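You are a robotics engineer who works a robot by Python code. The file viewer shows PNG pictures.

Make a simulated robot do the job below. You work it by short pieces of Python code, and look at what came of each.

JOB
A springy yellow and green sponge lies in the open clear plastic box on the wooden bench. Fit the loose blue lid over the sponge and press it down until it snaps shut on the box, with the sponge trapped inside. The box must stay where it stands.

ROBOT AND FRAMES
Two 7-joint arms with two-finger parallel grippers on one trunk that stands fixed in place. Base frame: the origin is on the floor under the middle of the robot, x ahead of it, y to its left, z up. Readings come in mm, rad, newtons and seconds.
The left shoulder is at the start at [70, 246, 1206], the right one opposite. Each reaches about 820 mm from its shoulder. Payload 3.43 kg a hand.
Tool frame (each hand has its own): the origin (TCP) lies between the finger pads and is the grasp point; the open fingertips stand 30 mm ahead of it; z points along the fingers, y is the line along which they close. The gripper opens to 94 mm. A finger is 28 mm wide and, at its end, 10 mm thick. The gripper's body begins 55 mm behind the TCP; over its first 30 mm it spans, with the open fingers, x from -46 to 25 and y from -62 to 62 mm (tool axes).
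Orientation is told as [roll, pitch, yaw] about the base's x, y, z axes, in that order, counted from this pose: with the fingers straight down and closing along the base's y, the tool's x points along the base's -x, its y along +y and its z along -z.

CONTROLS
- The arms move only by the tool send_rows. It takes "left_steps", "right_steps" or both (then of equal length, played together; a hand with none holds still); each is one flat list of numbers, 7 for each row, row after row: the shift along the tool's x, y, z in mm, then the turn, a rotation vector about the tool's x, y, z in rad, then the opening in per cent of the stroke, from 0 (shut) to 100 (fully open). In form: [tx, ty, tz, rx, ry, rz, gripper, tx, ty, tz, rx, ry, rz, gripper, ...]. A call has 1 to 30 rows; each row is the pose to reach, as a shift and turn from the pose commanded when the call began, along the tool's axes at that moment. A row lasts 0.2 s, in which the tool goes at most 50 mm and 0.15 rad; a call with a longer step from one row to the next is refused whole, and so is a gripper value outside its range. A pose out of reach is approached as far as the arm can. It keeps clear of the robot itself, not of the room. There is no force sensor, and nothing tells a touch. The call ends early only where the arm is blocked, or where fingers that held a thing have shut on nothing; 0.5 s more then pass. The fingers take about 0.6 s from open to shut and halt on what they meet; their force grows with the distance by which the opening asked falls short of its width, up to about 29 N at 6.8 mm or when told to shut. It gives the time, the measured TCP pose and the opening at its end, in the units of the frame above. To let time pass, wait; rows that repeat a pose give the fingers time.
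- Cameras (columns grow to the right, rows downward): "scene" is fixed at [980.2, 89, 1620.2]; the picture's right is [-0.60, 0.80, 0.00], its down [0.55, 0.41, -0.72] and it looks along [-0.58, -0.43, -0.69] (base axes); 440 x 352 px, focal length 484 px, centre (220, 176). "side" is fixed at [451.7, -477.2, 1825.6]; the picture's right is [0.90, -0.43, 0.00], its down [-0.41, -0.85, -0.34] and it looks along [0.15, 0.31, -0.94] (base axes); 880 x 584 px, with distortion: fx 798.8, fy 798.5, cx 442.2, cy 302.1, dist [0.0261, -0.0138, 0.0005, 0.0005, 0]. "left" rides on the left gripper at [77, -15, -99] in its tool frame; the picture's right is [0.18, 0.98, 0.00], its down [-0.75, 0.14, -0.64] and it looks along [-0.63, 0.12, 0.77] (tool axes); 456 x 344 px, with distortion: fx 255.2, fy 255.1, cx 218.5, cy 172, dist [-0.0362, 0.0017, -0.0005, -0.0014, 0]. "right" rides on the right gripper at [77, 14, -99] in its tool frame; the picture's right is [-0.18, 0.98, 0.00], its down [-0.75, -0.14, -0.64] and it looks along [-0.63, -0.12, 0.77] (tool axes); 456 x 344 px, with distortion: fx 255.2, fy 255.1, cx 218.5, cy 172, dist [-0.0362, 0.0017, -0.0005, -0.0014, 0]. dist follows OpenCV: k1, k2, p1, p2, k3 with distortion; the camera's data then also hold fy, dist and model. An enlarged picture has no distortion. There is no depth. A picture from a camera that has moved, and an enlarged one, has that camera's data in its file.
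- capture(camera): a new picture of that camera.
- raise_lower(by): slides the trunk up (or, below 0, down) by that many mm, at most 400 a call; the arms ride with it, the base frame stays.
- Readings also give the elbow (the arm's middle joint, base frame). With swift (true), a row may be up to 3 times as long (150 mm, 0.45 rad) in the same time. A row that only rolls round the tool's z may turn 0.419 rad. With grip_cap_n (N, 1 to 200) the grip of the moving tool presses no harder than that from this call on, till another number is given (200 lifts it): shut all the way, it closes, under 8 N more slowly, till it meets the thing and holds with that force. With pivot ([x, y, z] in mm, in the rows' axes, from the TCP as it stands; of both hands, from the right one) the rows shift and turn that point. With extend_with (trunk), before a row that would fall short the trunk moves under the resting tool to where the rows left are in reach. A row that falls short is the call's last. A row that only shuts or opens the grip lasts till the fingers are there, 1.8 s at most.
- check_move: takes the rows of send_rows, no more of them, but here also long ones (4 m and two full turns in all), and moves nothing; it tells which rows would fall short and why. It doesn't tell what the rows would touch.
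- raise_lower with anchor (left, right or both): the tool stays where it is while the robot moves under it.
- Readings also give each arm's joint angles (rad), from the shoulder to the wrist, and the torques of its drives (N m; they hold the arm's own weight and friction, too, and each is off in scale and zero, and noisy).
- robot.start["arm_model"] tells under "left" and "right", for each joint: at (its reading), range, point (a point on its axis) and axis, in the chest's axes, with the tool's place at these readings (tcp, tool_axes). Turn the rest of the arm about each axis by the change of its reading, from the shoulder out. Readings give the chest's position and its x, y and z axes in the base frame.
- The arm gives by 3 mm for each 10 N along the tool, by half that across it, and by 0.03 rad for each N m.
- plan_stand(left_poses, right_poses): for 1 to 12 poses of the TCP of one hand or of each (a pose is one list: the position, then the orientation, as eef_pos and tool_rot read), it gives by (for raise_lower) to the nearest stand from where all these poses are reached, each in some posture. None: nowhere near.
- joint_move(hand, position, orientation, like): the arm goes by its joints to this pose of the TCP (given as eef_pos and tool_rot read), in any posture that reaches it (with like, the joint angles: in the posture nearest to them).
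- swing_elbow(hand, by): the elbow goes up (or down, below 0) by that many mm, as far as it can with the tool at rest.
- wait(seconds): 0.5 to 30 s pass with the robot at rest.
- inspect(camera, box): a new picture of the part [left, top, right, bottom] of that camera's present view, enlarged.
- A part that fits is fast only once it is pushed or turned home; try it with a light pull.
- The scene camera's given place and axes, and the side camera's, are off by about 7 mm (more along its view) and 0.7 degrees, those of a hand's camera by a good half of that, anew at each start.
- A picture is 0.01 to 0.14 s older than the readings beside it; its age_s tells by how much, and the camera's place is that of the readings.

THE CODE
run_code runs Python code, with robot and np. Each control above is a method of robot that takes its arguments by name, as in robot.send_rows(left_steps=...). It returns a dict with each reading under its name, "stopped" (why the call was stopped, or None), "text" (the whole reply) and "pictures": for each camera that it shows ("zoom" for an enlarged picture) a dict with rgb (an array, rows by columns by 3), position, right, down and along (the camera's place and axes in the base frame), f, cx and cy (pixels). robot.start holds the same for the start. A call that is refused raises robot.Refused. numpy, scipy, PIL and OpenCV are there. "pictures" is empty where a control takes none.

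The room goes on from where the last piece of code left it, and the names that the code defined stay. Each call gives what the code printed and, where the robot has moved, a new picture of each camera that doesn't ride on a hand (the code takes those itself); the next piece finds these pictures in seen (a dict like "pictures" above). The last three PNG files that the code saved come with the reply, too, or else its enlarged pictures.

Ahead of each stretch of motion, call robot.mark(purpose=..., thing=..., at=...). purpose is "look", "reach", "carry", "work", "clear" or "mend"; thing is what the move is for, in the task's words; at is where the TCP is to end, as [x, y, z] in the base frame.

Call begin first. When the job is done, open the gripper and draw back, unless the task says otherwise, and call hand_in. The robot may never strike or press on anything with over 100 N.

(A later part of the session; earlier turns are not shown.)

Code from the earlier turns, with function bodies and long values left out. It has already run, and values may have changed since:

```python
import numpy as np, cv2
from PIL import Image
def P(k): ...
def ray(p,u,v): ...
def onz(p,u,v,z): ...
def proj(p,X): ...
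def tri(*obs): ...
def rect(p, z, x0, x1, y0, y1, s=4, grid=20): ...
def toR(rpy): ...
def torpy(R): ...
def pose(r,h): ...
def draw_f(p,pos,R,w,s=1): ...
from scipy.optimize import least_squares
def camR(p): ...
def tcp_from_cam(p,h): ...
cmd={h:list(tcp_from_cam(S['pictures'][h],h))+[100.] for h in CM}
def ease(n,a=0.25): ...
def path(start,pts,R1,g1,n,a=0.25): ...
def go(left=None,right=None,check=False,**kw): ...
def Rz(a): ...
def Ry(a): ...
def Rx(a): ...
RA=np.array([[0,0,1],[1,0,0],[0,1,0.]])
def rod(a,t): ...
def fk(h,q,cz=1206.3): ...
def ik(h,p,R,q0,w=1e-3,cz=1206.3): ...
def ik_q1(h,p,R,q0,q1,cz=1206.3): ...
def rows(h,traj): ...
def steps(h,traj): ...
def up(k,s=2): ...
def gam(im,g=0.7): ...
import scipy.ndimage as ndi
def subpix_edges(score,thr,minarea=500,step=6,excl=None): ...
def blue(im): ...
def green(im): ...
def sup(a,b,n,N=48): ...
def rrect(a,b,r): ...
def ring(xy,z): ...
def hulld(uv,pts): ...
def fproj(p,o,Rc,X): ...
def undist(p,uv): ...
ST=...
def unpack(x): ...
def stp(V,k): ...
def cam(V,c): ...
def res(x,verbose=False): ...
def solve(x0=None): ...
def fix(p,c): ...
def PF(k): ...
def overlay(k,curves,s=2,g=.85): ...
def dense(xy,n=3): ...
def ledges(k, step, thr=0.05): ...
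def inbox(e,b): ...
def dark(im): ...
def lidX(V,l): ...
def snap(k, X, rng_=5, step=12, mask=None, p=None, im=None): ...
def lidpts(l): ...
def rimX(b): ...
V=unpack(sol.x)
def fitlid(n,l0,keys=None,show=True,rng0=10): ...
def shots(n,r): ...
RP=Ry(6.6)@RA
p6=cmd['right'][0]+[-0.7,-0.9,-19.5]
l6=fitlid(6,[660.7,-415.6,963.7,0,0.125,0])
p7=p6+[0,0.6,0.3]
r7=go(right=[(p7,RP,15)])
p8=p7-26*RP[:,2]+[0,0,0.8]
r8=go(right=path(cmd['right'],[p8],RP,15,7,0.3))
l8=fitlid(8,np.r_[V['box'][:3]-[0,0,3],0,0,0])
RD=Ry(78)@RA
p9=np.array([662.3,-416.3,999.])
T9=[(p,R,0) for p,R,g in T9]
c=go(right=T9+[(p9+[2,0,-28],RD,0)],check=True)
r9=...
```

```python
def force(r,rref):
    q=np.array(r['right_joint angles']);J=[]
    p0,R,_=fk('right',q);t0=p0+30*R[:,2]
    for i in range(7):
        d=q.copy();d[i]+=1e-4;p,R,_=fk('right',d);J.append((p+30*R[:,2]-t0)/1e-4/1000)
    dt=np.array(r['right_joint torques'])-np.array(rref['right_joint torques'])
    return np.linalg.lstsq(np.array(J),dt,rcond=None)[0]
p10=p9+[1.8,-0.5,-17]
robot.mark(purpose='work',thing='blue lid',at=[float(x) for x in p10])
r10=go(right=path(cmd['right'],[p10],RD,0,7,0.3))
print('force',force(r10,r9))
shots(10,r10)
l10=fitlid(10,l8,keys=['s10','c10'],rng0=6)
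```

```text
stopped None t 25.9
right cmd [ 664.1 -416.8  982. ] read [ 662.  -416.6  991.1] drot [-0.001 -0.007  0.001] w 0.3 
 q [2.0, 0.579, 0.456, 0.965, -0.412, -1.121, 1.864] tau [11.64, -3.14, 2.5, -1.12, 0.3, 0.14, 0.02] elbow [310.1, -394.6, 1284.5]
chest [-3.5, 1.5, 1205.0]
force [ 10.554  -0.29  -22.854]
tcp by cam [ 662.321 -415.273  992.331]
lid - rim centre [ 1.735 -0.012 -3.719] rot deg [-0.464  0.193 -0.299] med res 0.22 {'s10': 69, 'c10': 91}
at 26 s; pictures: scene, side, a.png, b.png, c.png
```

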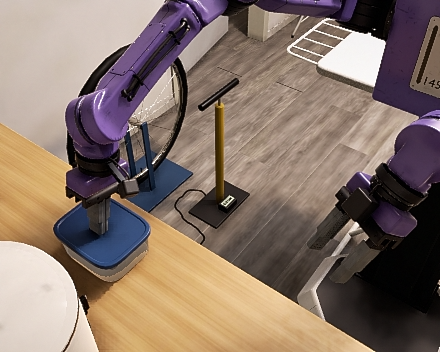

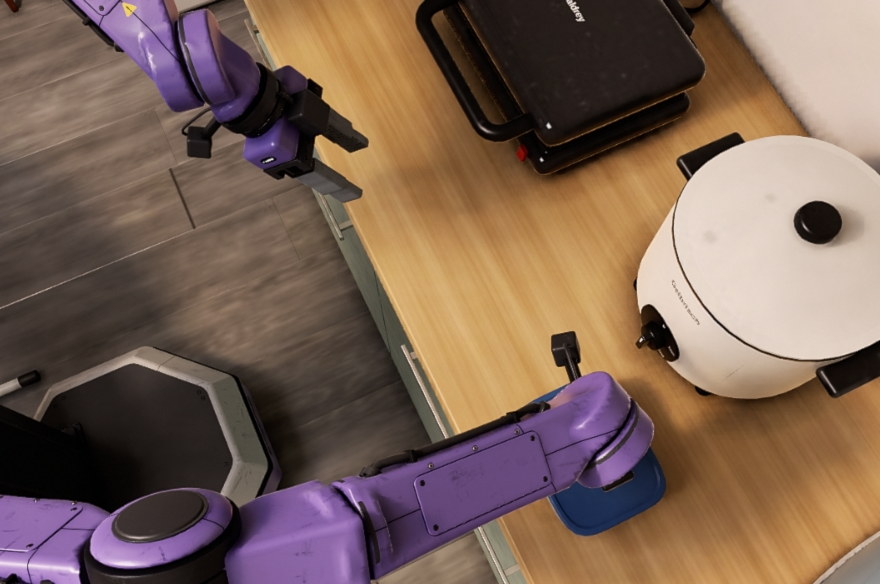

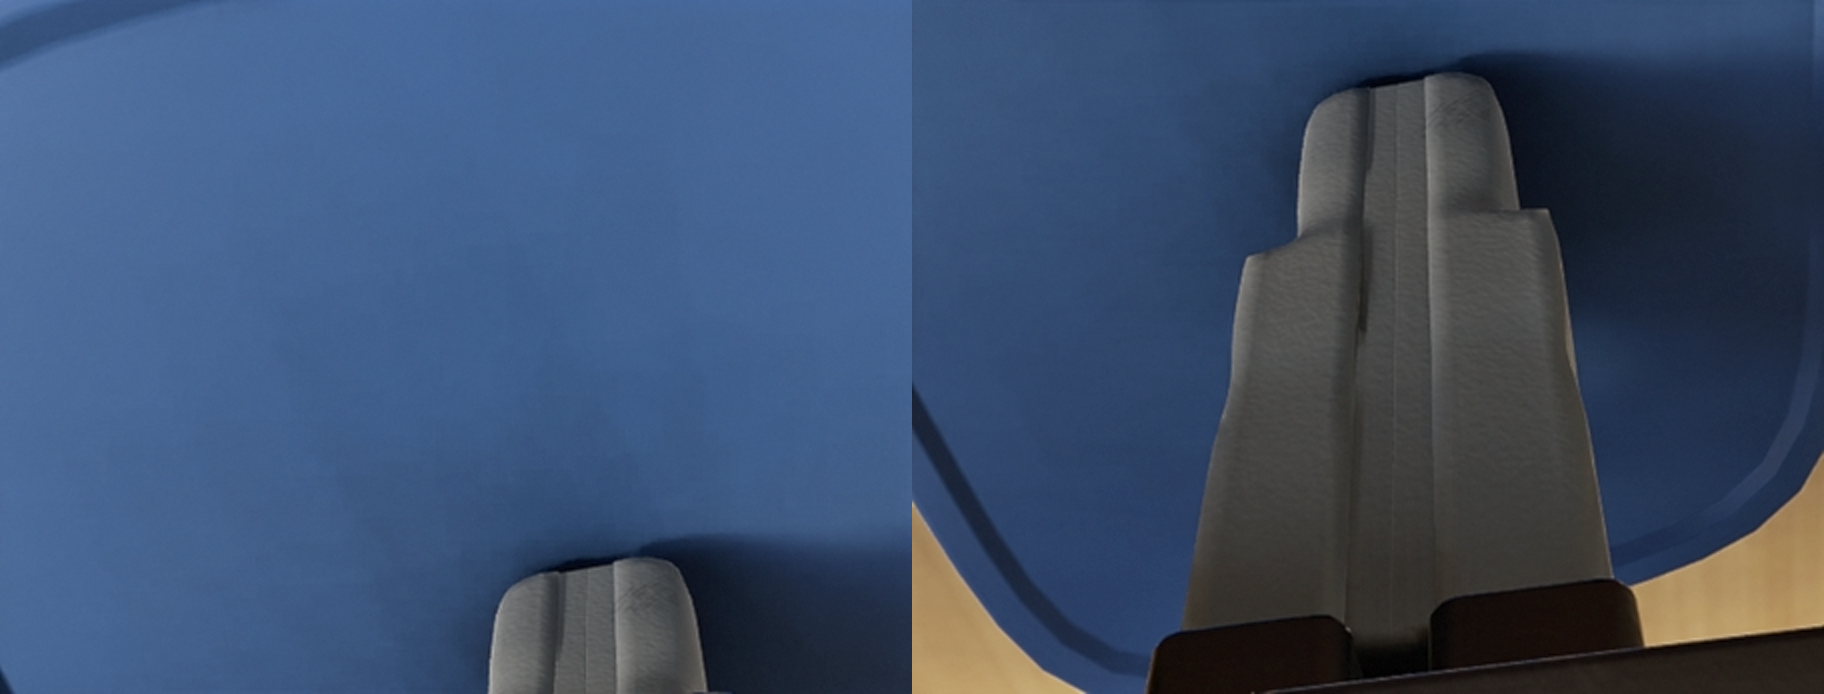

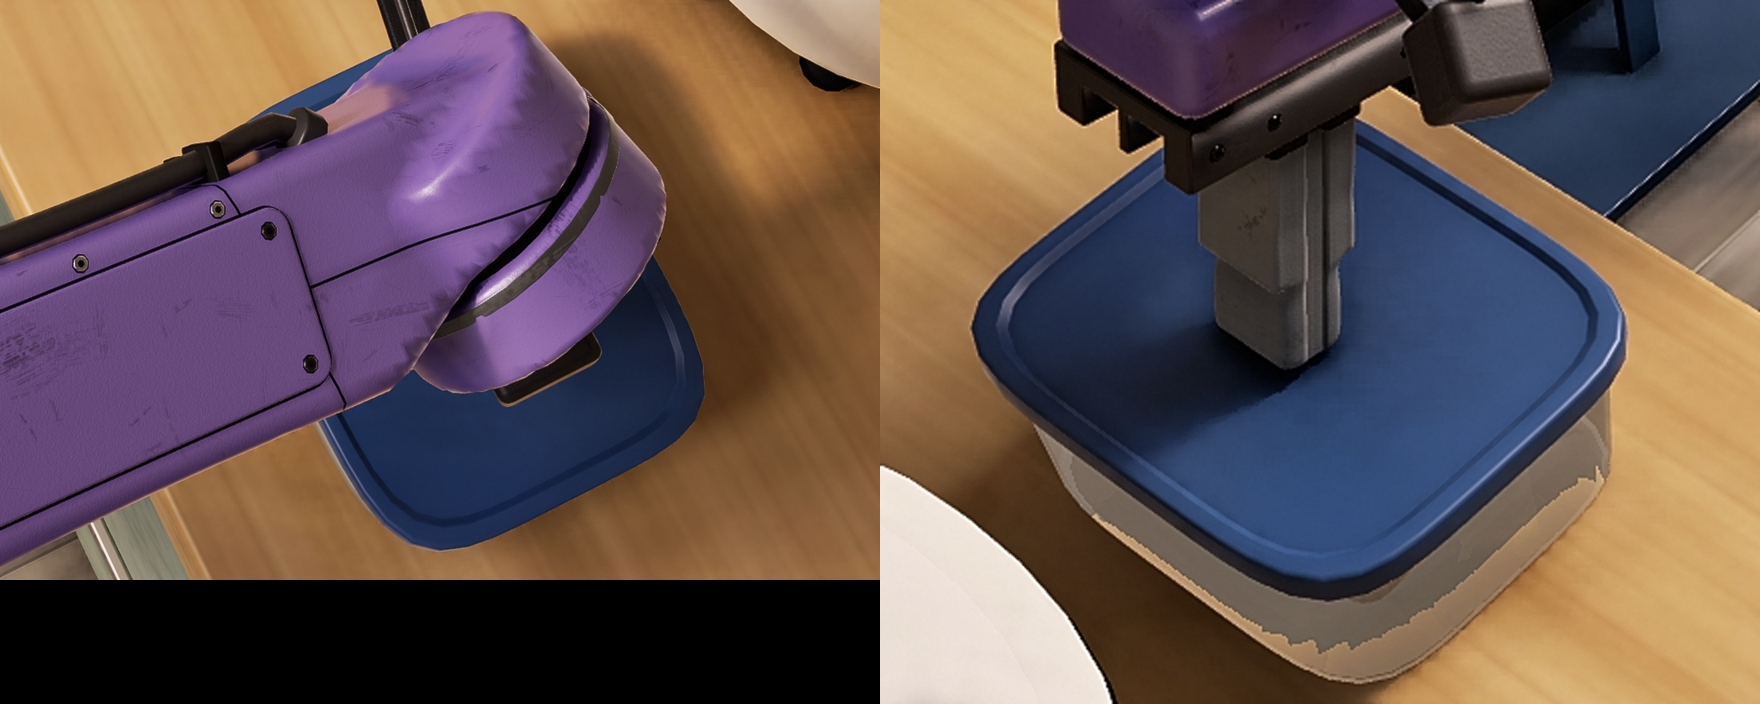

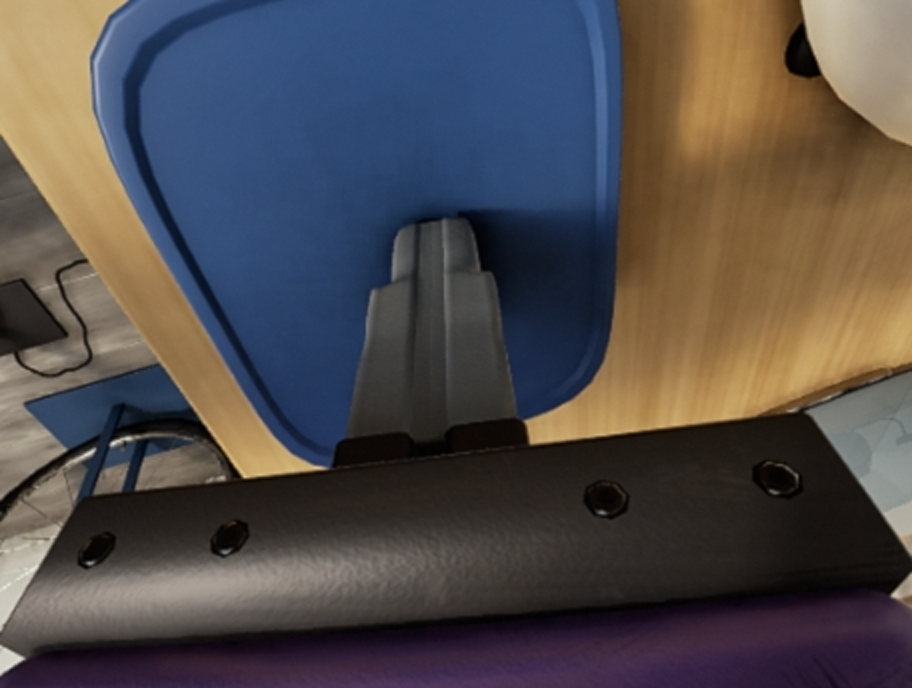

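```python
p11=p10+[-1.0,0,-10]
robot.mark(purpose='work',thing='blue lid',at=[float(x) for x in p11])
r11=go(right=path(cmd['right'],[p11],RD,0,4,0.3))
print('force',force(r11,r9))
shots(11,r11)
l11=fitlid(11,l10,keys=['s11','c11'],rng0=6)
```

```text
stopped None t 26.9
right cmd [ 663.1 -416.8  972. ] read [ 662.  -415.9  989.1] drot [-0.002 -0.015 -0.   ] w 0.3 
 q [1.993, 0.578, 0.454, 0.963, -0.414, -1.105, 1.859] tau [1.34, -2.6, -0.13, 2.51, 0.4, -0.14, -0.03] elbow [309.0, -393.1, 1285.3]
chest [-5.0, 1.8, 1204.0]
force [ 15.96   -0.611 -41.851]
tcp by cam [ 661.705 -414.076  990.248]
lid - rim centre [ 1.463  0.027 -4.822] rot deg [-0.484  0.241 -0.373] med res 0.19 {'s11': 70, 'c11': 92}
at 27 s; pictures: scene, side, a.png, b.png, c.png
```

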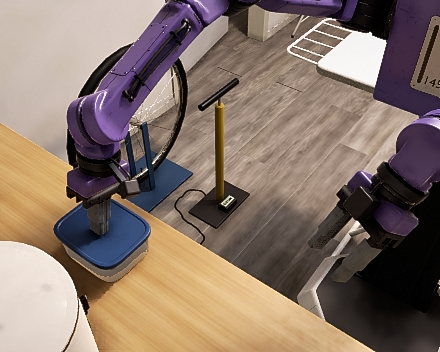

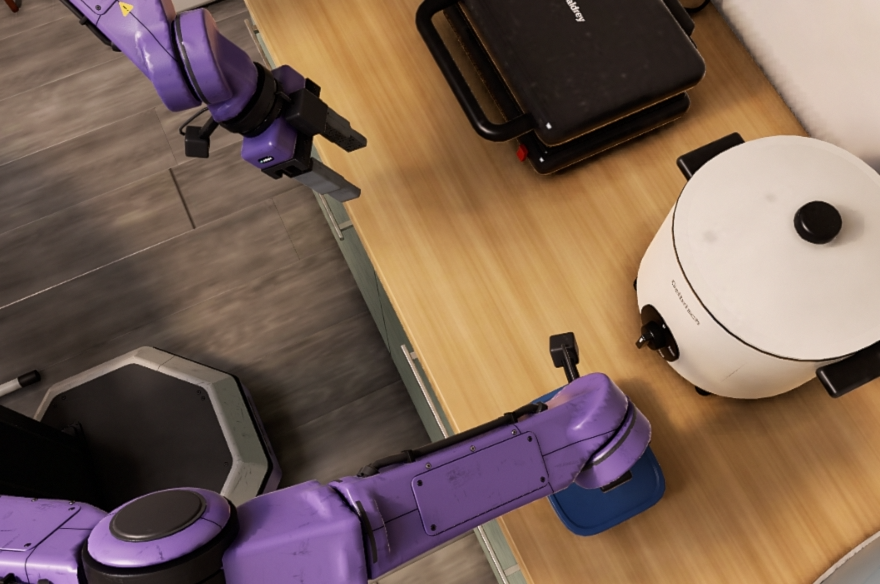

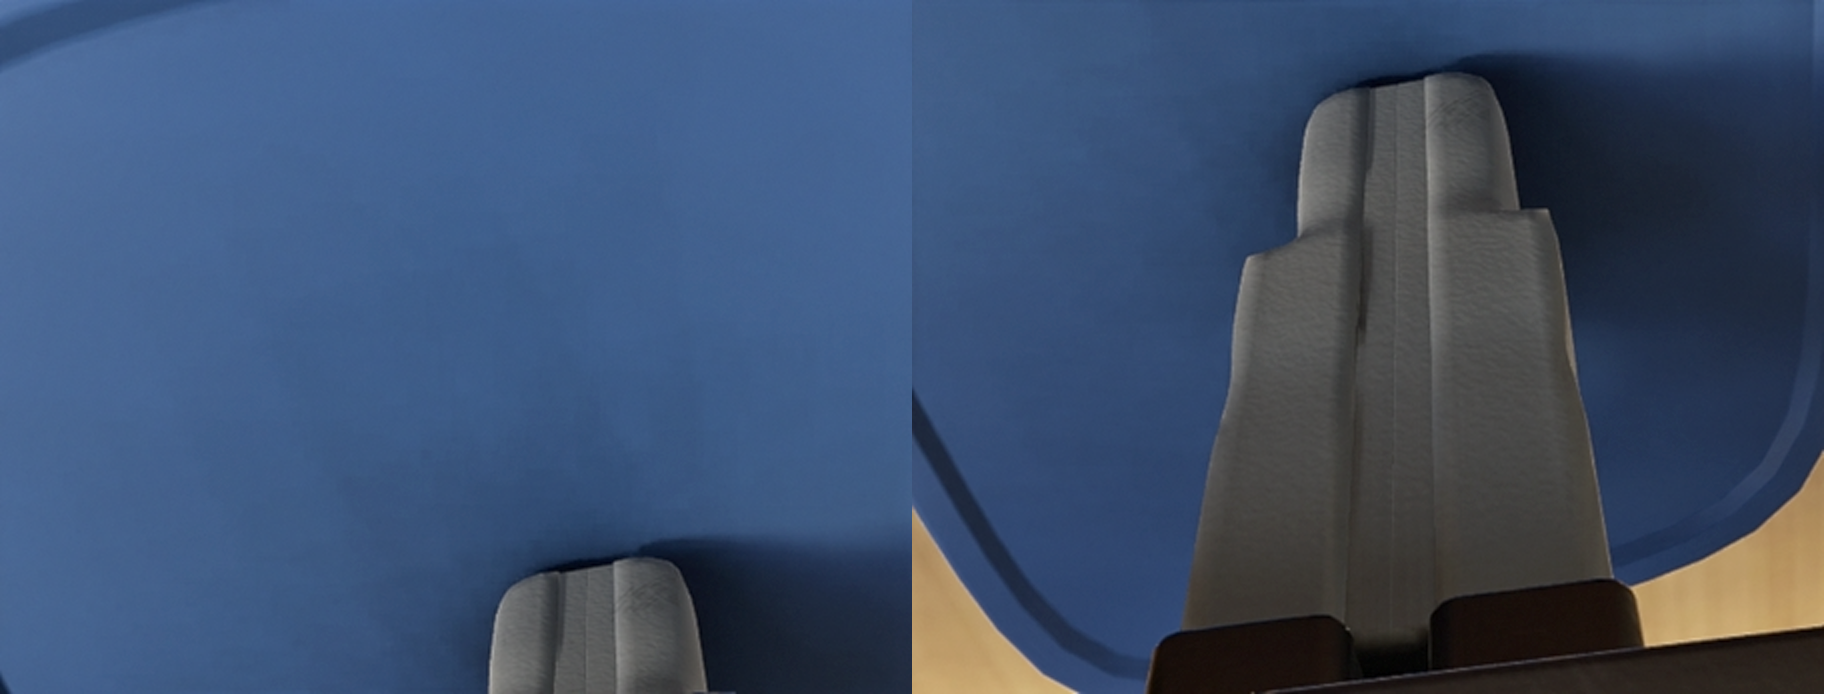

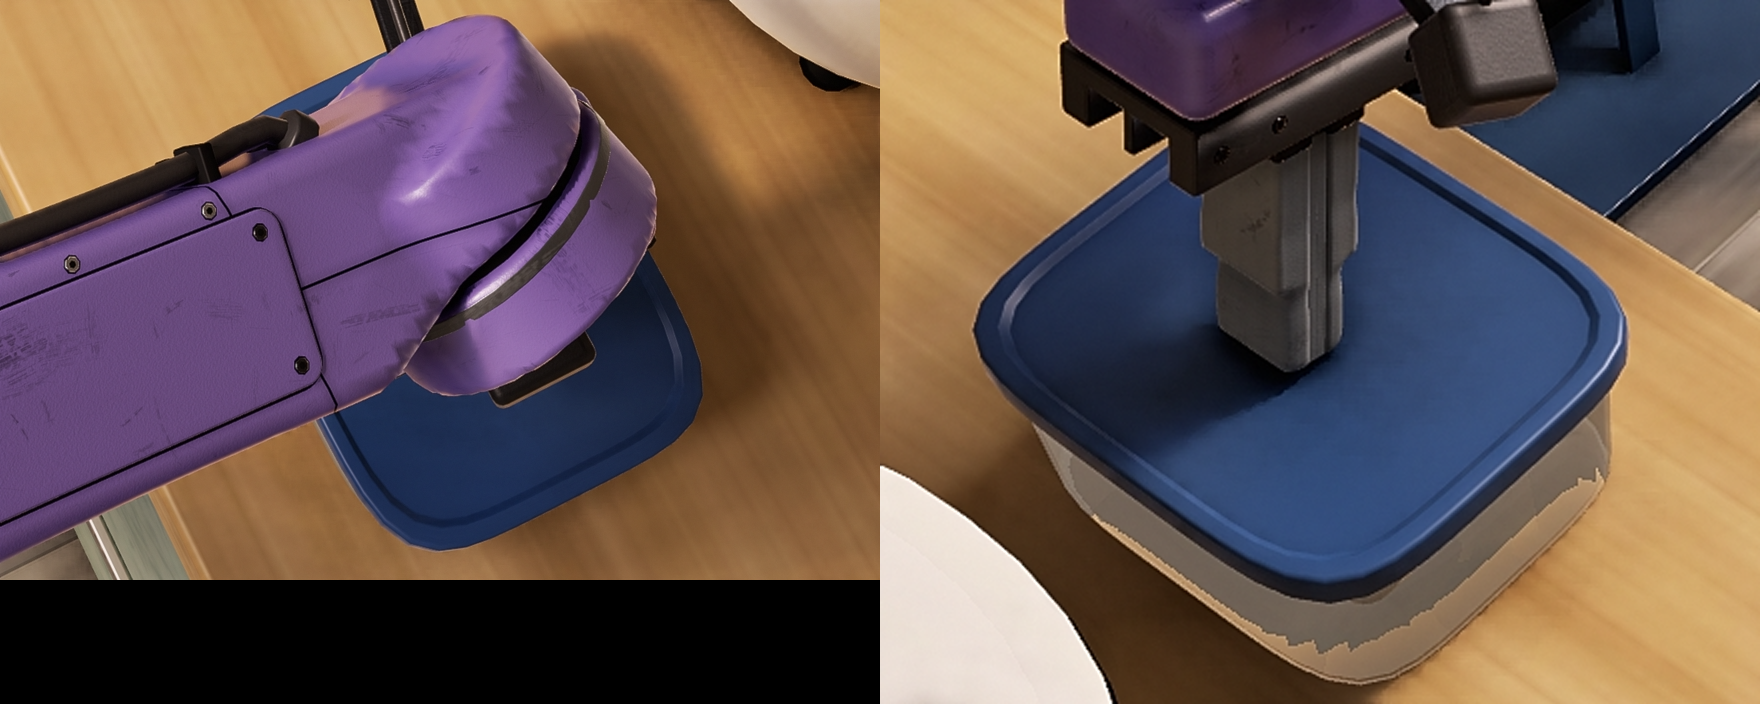

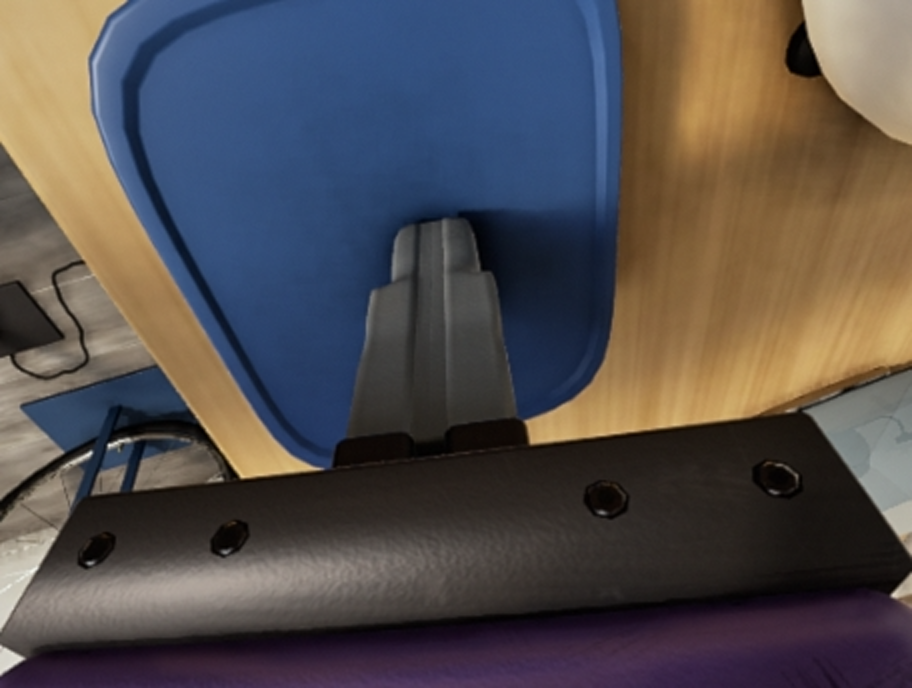

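```python
def shift(k0,k1,poly):
    a=ndi.gaussian_filter(P(k0)['rgb'].astype(float),(1,1,0));b=ndi.gaussian_filter(P(k1)['rgb'].astype(float),(1,1,0))
    a=a-ndi.gaussian_filter(a,(4,4,0));b=b-ndi.gaussian_filter(b,(4,4,0))
    m=np.zeros(a.shape[:2],np.uint8);cv2.fillPoly(m,[np.array(poly,np.int32)],1);yy,xx=np.nonzero(m)
    f=lambda d:np.concatenate([ndi.map_coordinates(b[...,j],[yy+d[1],xx+d[0]],order=3)*d[2]-a[yy,xx,j] for j in range(3)])
    return least_squares(f,[.1,.1,1],loss='soft_l1',f_scale=3).x[:2]
boxpoly=[(100,245),(215,312),(255,312),(360,225),(372,245),(260,348),(215,345),(95,260)]
lidpoly=[(40,140),(80,120),(80,190),(40,185)]
lidpoly2=[(340,120),(380,140),(380,185),(340,190)]
for k in ('c6','c7','c9','c10','c11'):
    print(k,'box',shift('c8',k,boxpoly),'lid',shift('c8',k,lidpoly),shift('c8',k,lidpoly2))
p=PF('c8');c=V['box'][:3]
for d in np.eye(3):print(d,proj(p,c+d)-proj(p,c))
```

```text
c6 box [ 1.038 -0.61 ] lid [ 2.416 -4.948] [-3.883  2.331]
c7 box [-0.167  0.093] lid [-2.607 -0.255] [ 0.517 -4.177]
c9 box [-0.012 -0.004] lid [ 0.212 -0.23 ] [-0.019  0.001]
c10 box [-0.704  0.714] lid [-0.76   0.635] [-1.039  1.171]
c11 box [-0.887  1.109] lid [0.206 1.581] [-0.373  2.362]
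[1. 0. 0.] [[-1.391  1.155]]
[0. 1. 0.] [[1.302 0.868]]
[0. 0. 1.] [[-0.316 -1.215]]
at 27 s; pictures: none, as the robot has not moved
```

```python
p12=np.array([659.5,-416.3,1008.])
robot.mark(purpose='clear',thing='blue lid',at=[float(x) for x in p12])
r12=go(right=path(cmd['right'],[p12],RD,0,5,0.3))
shots(12,r12)
l12=fitlid(12,l11,keys=['s12','c12'],rng0=6)
for k in ('c12',):
    print(k,'box',shift('c8',k,boxpoly),'lid',shift('c8',k,lidpoly),shift('c8',k,lidpoly2))
```

```text
stopped None t 28.4
right cmd [ 659.5 -416.3 1008. ] read [ 660.5 -415.5 1006.3] drot [ 0.001 -0.002  0.001] w 0.3 
 q [2.066, 0.586, 0.426, 1.016, -0.4, -1.138, 1.881] tau [23.84, -3.32, 4.81, -4.23, 0.02, 0.09, 0.02] elbow [300.9, -400.2, 1299.6]
chest [1.4, -0.7, 1204.9]
tcp by cam [ 658.938 -413.833 1006.83 ]
lid - rim centre [ 1.046  0.431 -4.563] rot deg [-0.406  0.15  -0.263] med res 0.23 {'s12': 65, 'c12': 93}
c12 box [0.209 0.857] lid [1.117 1.427] [0.624 1.676]
at 28 s; pictures: scene, side, a.png, b.png, c.png
```

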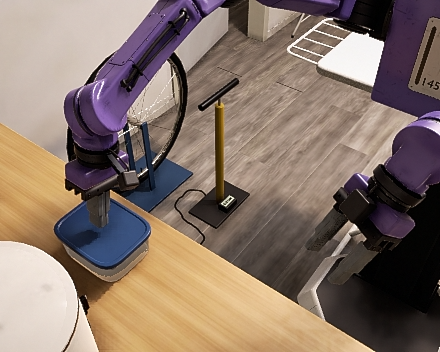

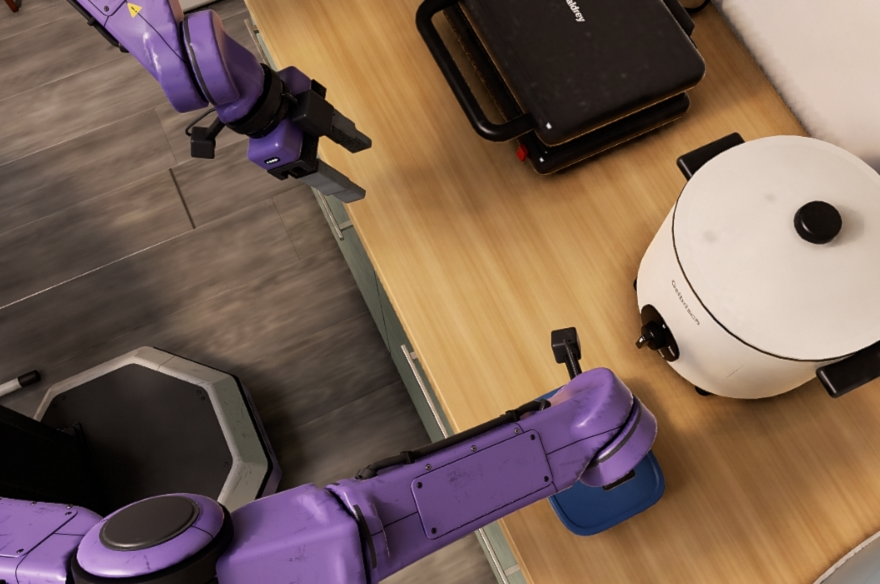

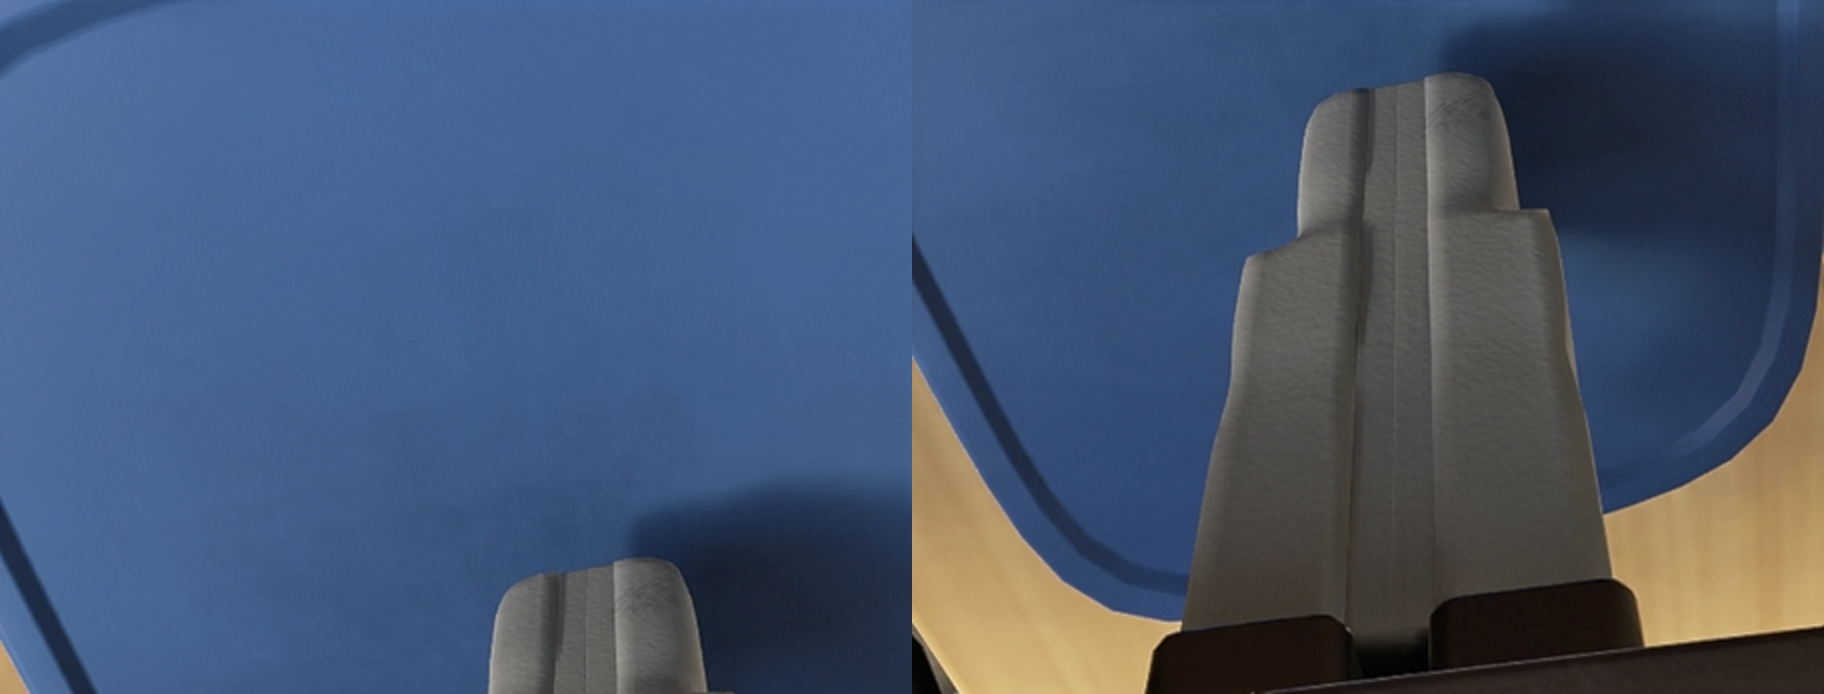

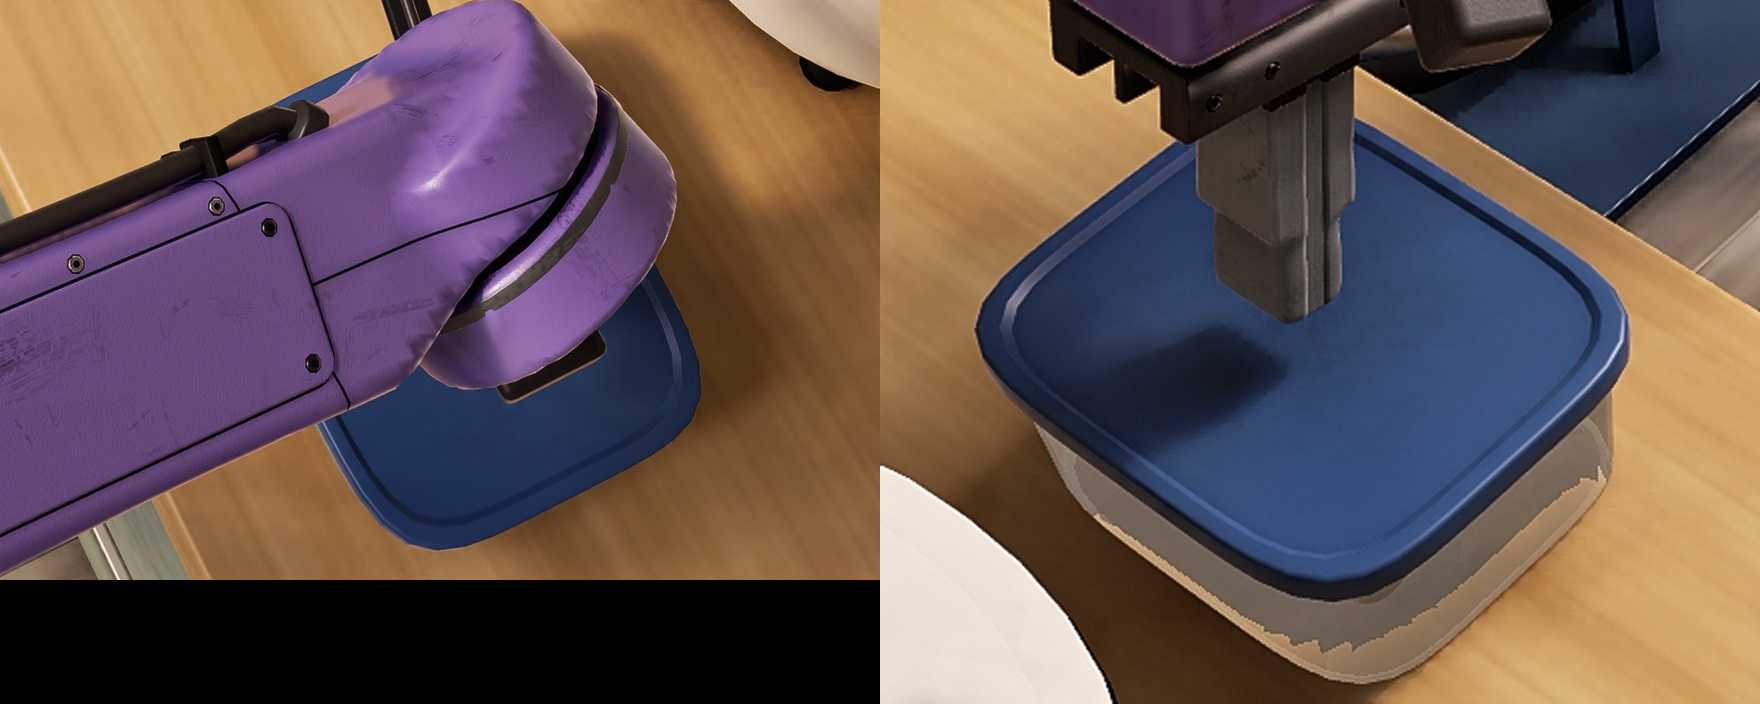

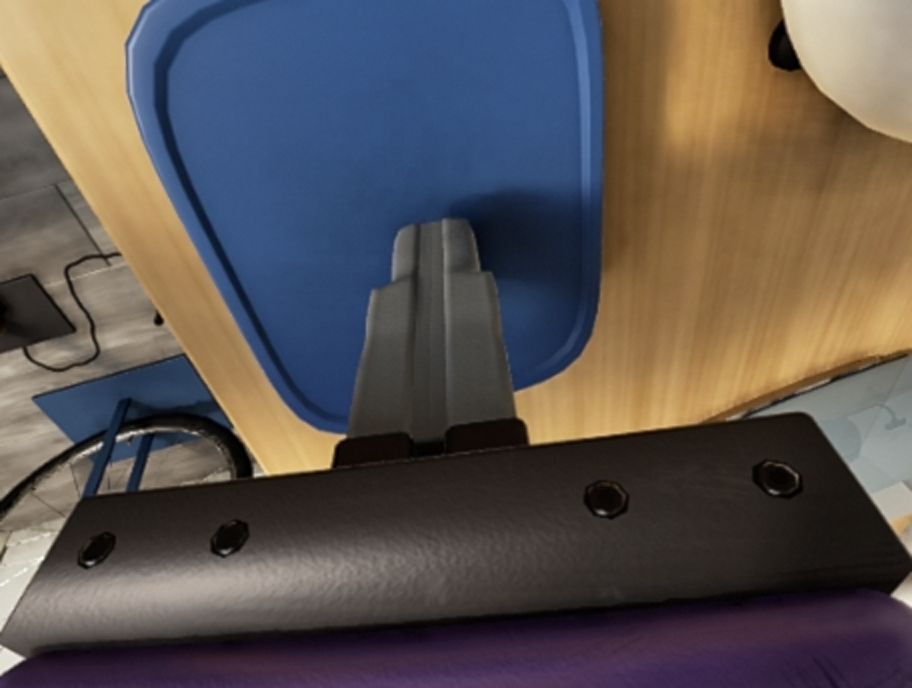

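```python
RT=Ry(10)@RA
tip=np.array([600.6,-417,957.8])
p13=tip-29.7*RT[:,2]
Ta=path(cmd['right'],[p12+[-40,0,22],p13+[-30,0,55],p13+[-12,0,0.5]],RT,17,12,0.22)
Tb=path(Ta[-1],[p13],RT,17,4,0.3)
print(steps('right',Ta+Tb).max(0));print(np.array([np.r_[p+R@[0,-(g*.47+11),30],p+R@[0,-(g*.47),30],p+R@[0,(g*.47),30]] for p,R,g in Ta+Tb])[:,[0,2,3,5,6,8]])
c=go(right=Ta+Tb,check=True)
```

```text
[16.243  0.127]
[[653.096 977.532 663.797 980.078 664.114 980.154]
 [646.999 980.565 657.489 983.877 658.726 984.267]
 [635.973 984.055 646.004 988.569 648.624 989.748]
 [623.201 985.805 632.58  991.551 636.486 993.944]
 [610.495 985.396 619.073 992.282 623.976 996.219]
 [598.807 982.779 606.445 990.694 611.997 996.448]
 [589.083 977.899 595.659 986.717 601.46  994.495]
 [582.271 970.701 587.679 980.28  593.288 990.216]
 [579.313 961.125 583.466 971.311 588.419 983.457]
 [580.813 950.136 583.751 960.737 587.673 974.894]
 [584.081 942.321 586.249 953.106 589.335 968.457]
 [585.598 939.546 587.508 950.379 590.283 966.117]
 [587.387 939.472 589.297 950.305 592.072 966.042]
 [591.602 939.296 593.512 950.129 596.287 965.866]
 [595.816 939.121 597.726 949.954 600.501 965.691]
 [597.598 939.046 599.508 949.879 602.283 965.617]]
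every row is in reach
at 28 s; pictures: scene, side
```

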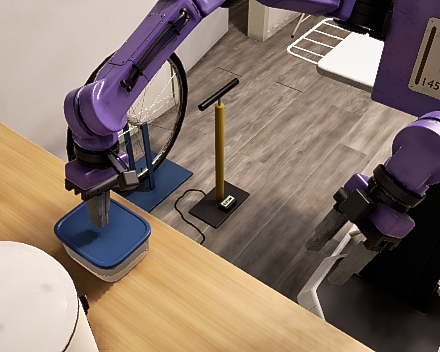

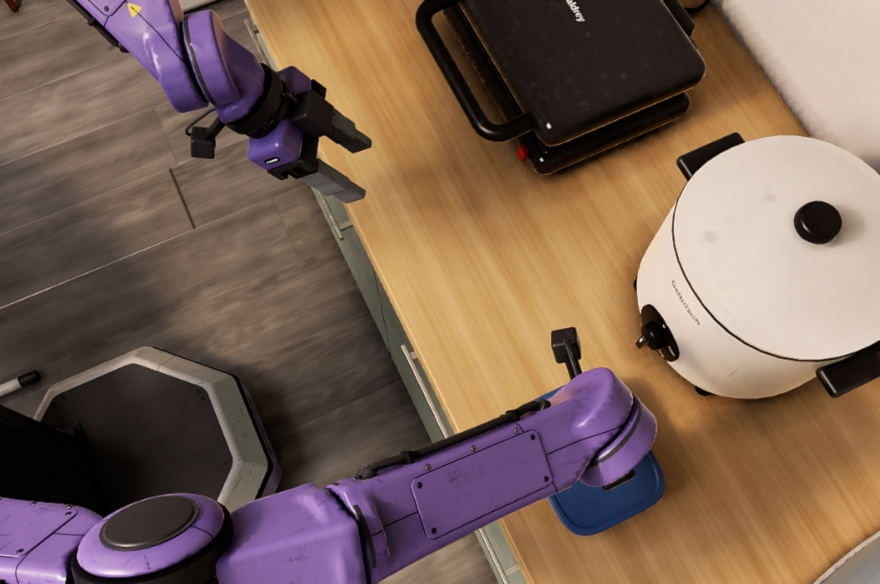

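```python
p13=p13+[1.5,0,0]
Ta=path(cmd['right'],[p12+[-40,0,22],p13+[-30,0,55],p13+[-13,0,0.5]],RT,17,12,0.22)
Tb=path(Ta[-1],[p13],RT,17,4,0.3)
robot.mark(purpose='reach',thing='blue lid',at=[float(x) for x in p13])
r13=go(right=Ta+Tb)
shots(13,r13)
l13=fitlid(13,l12,keys=['s13','c13'],rng0=6)
t,R,w=ST[('right',13)];print('lower tip',t+R@[0,-w/2,29.7],'lid near edge',l13[0]-V['lid'][4],l13[2])
```

```text
stopped None t 31.8
right cmd [ 572.851 -417.     962.957] read [ 571.8 -415.4  962.1] drot [ 0.004 -0.001  0.002] w 15.7 
 q [2.108, 0.358, -0.291, 1.894, -0.922, 1.506, 1.286] tau [17.5, -3.3, -0.23, -2.49, 0.17, 0.81, 0.06] elbow [316.4, -356.4, 1319.4]
chest [0.9, -0.4, 1205.2]
tcp by cam [ 570.521 -414.939  961.074]
lid - rim centre [ 1.088  0.461 -4.546] rot deg [-0.404  0.092 -0.229] med res 0.24 {'s13': 120, 'c13': 96}
lower tip [ 599.055 -415.068  948.72 ] lid near edge 598.5932734449841 952.7856621277825
at 32 s; pictures: scene, side, a.png, b.png, c.png
```

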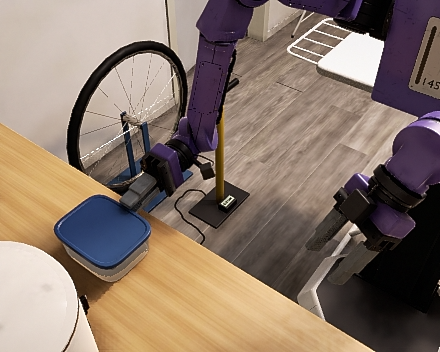

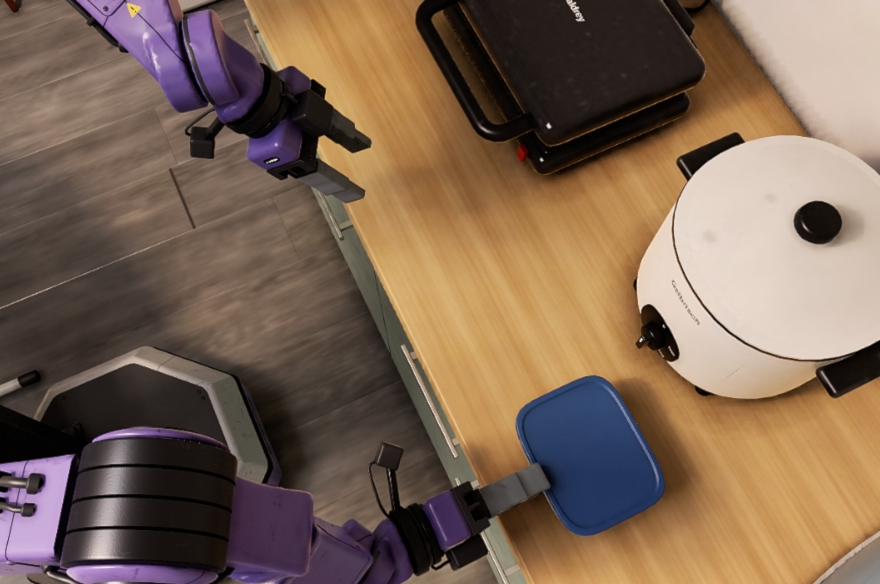

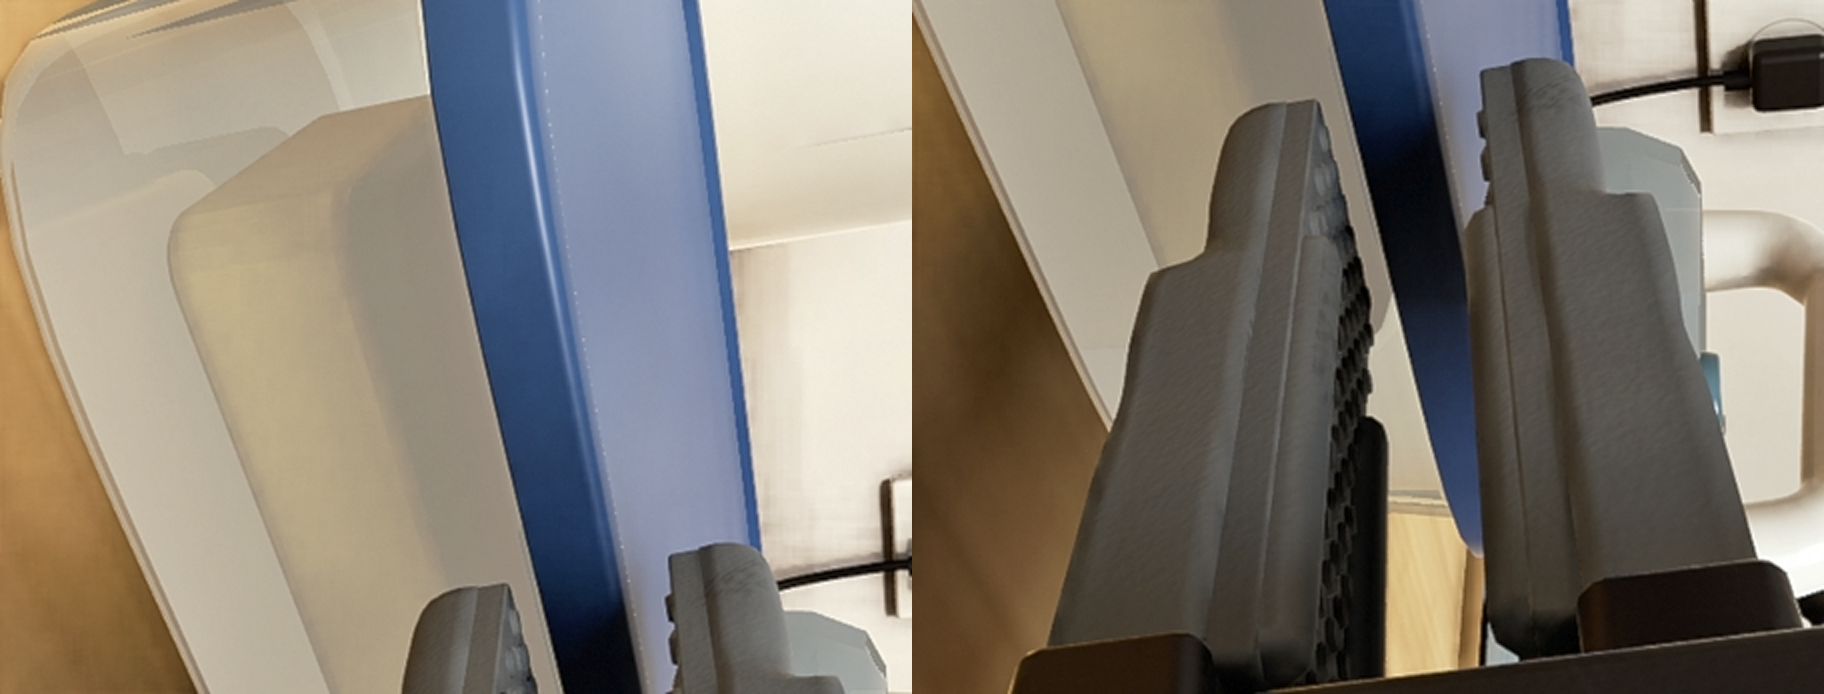

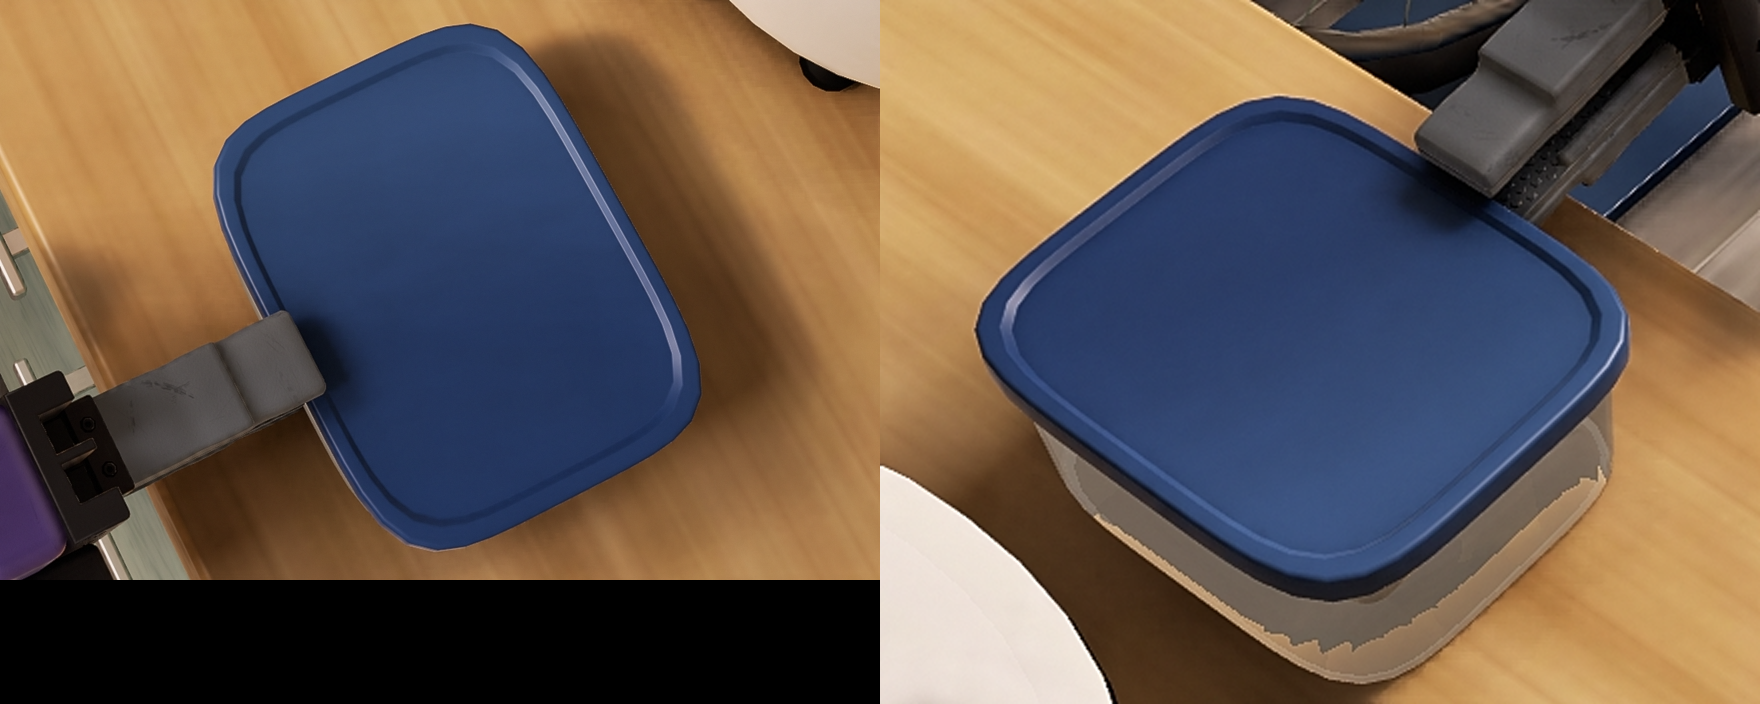

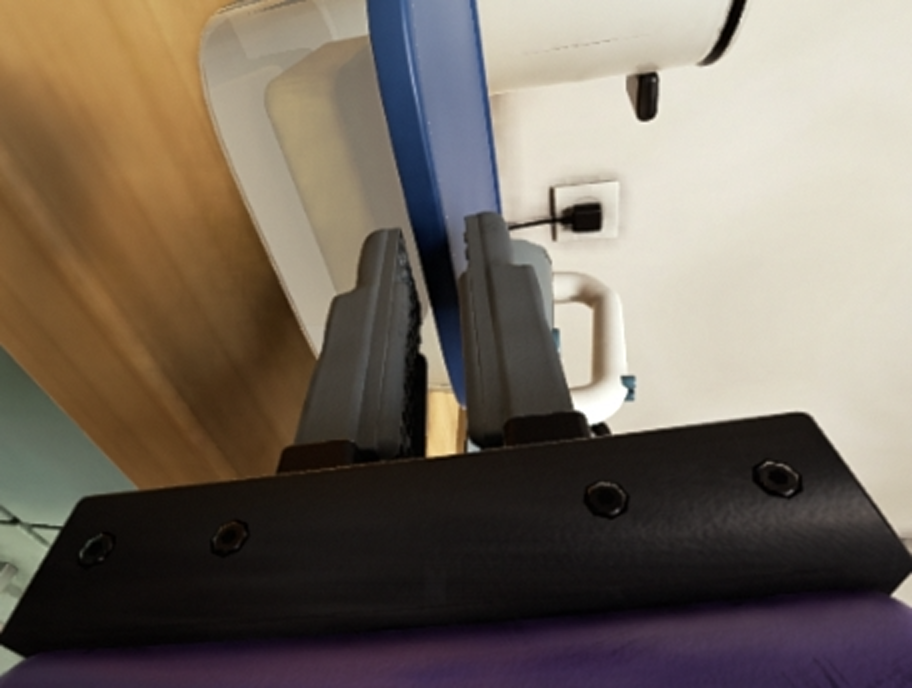

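```python
p14=p13+[3.8,0,8.5]
robot.mark(purpose='work',thing='blue lid',at=[float(x) for x in p14])
r14=go(right=[(p13+d,RT,17) for d in ([1.4,0,1],[2.1,0,3.5],[2.9,0,6.3],[3.8,0,8.5])])
shots(14,r14)
l14=fitlid(14,l13+[2,0,2,0,.03,0],keys=['s14','c14'],rng0=10)
print('box',shift('c13','c14',boxpoly))
Image.fromarray(gam(np.hstack([up('r13a'),up('r14a')]),.85)).save('a.png')
Image.fromarray(np.hstack([up('c13'),up('c14')])).save('b.png')
Image.fromarray(np.hstack([up('right13'),up('right14')])).save('c.png')
```

```text
stopped None t 33.0
right cmd [ 576.651 -417.     971.457] read [ 575.8 -415.7  971.7] drot [0.001 0.003 0.002] w 15.8 
 q [2.135, 0.353, -0.297, 1.897, -0.913, 1.478, 1.302] tau [18.94, -3.35, -0.66, -2.13, 0.14, 0.88, 0.07] elbow [311.9, -353.2, 1326.4]
chest [1.1, -0.5, 1205.2]
tcp by cam [ 577.267 -414.239  970.371]
lid - rim centre [ 3.318  0.528 -1.766] rot deg [-0.416  3.045 -0.204] med res 0.25 {'s14': 120, 'c14': 97}
box [-0.915 -1.5  ]
at 33 s; pictures: scene, side, a.png, b.png, c.png
```

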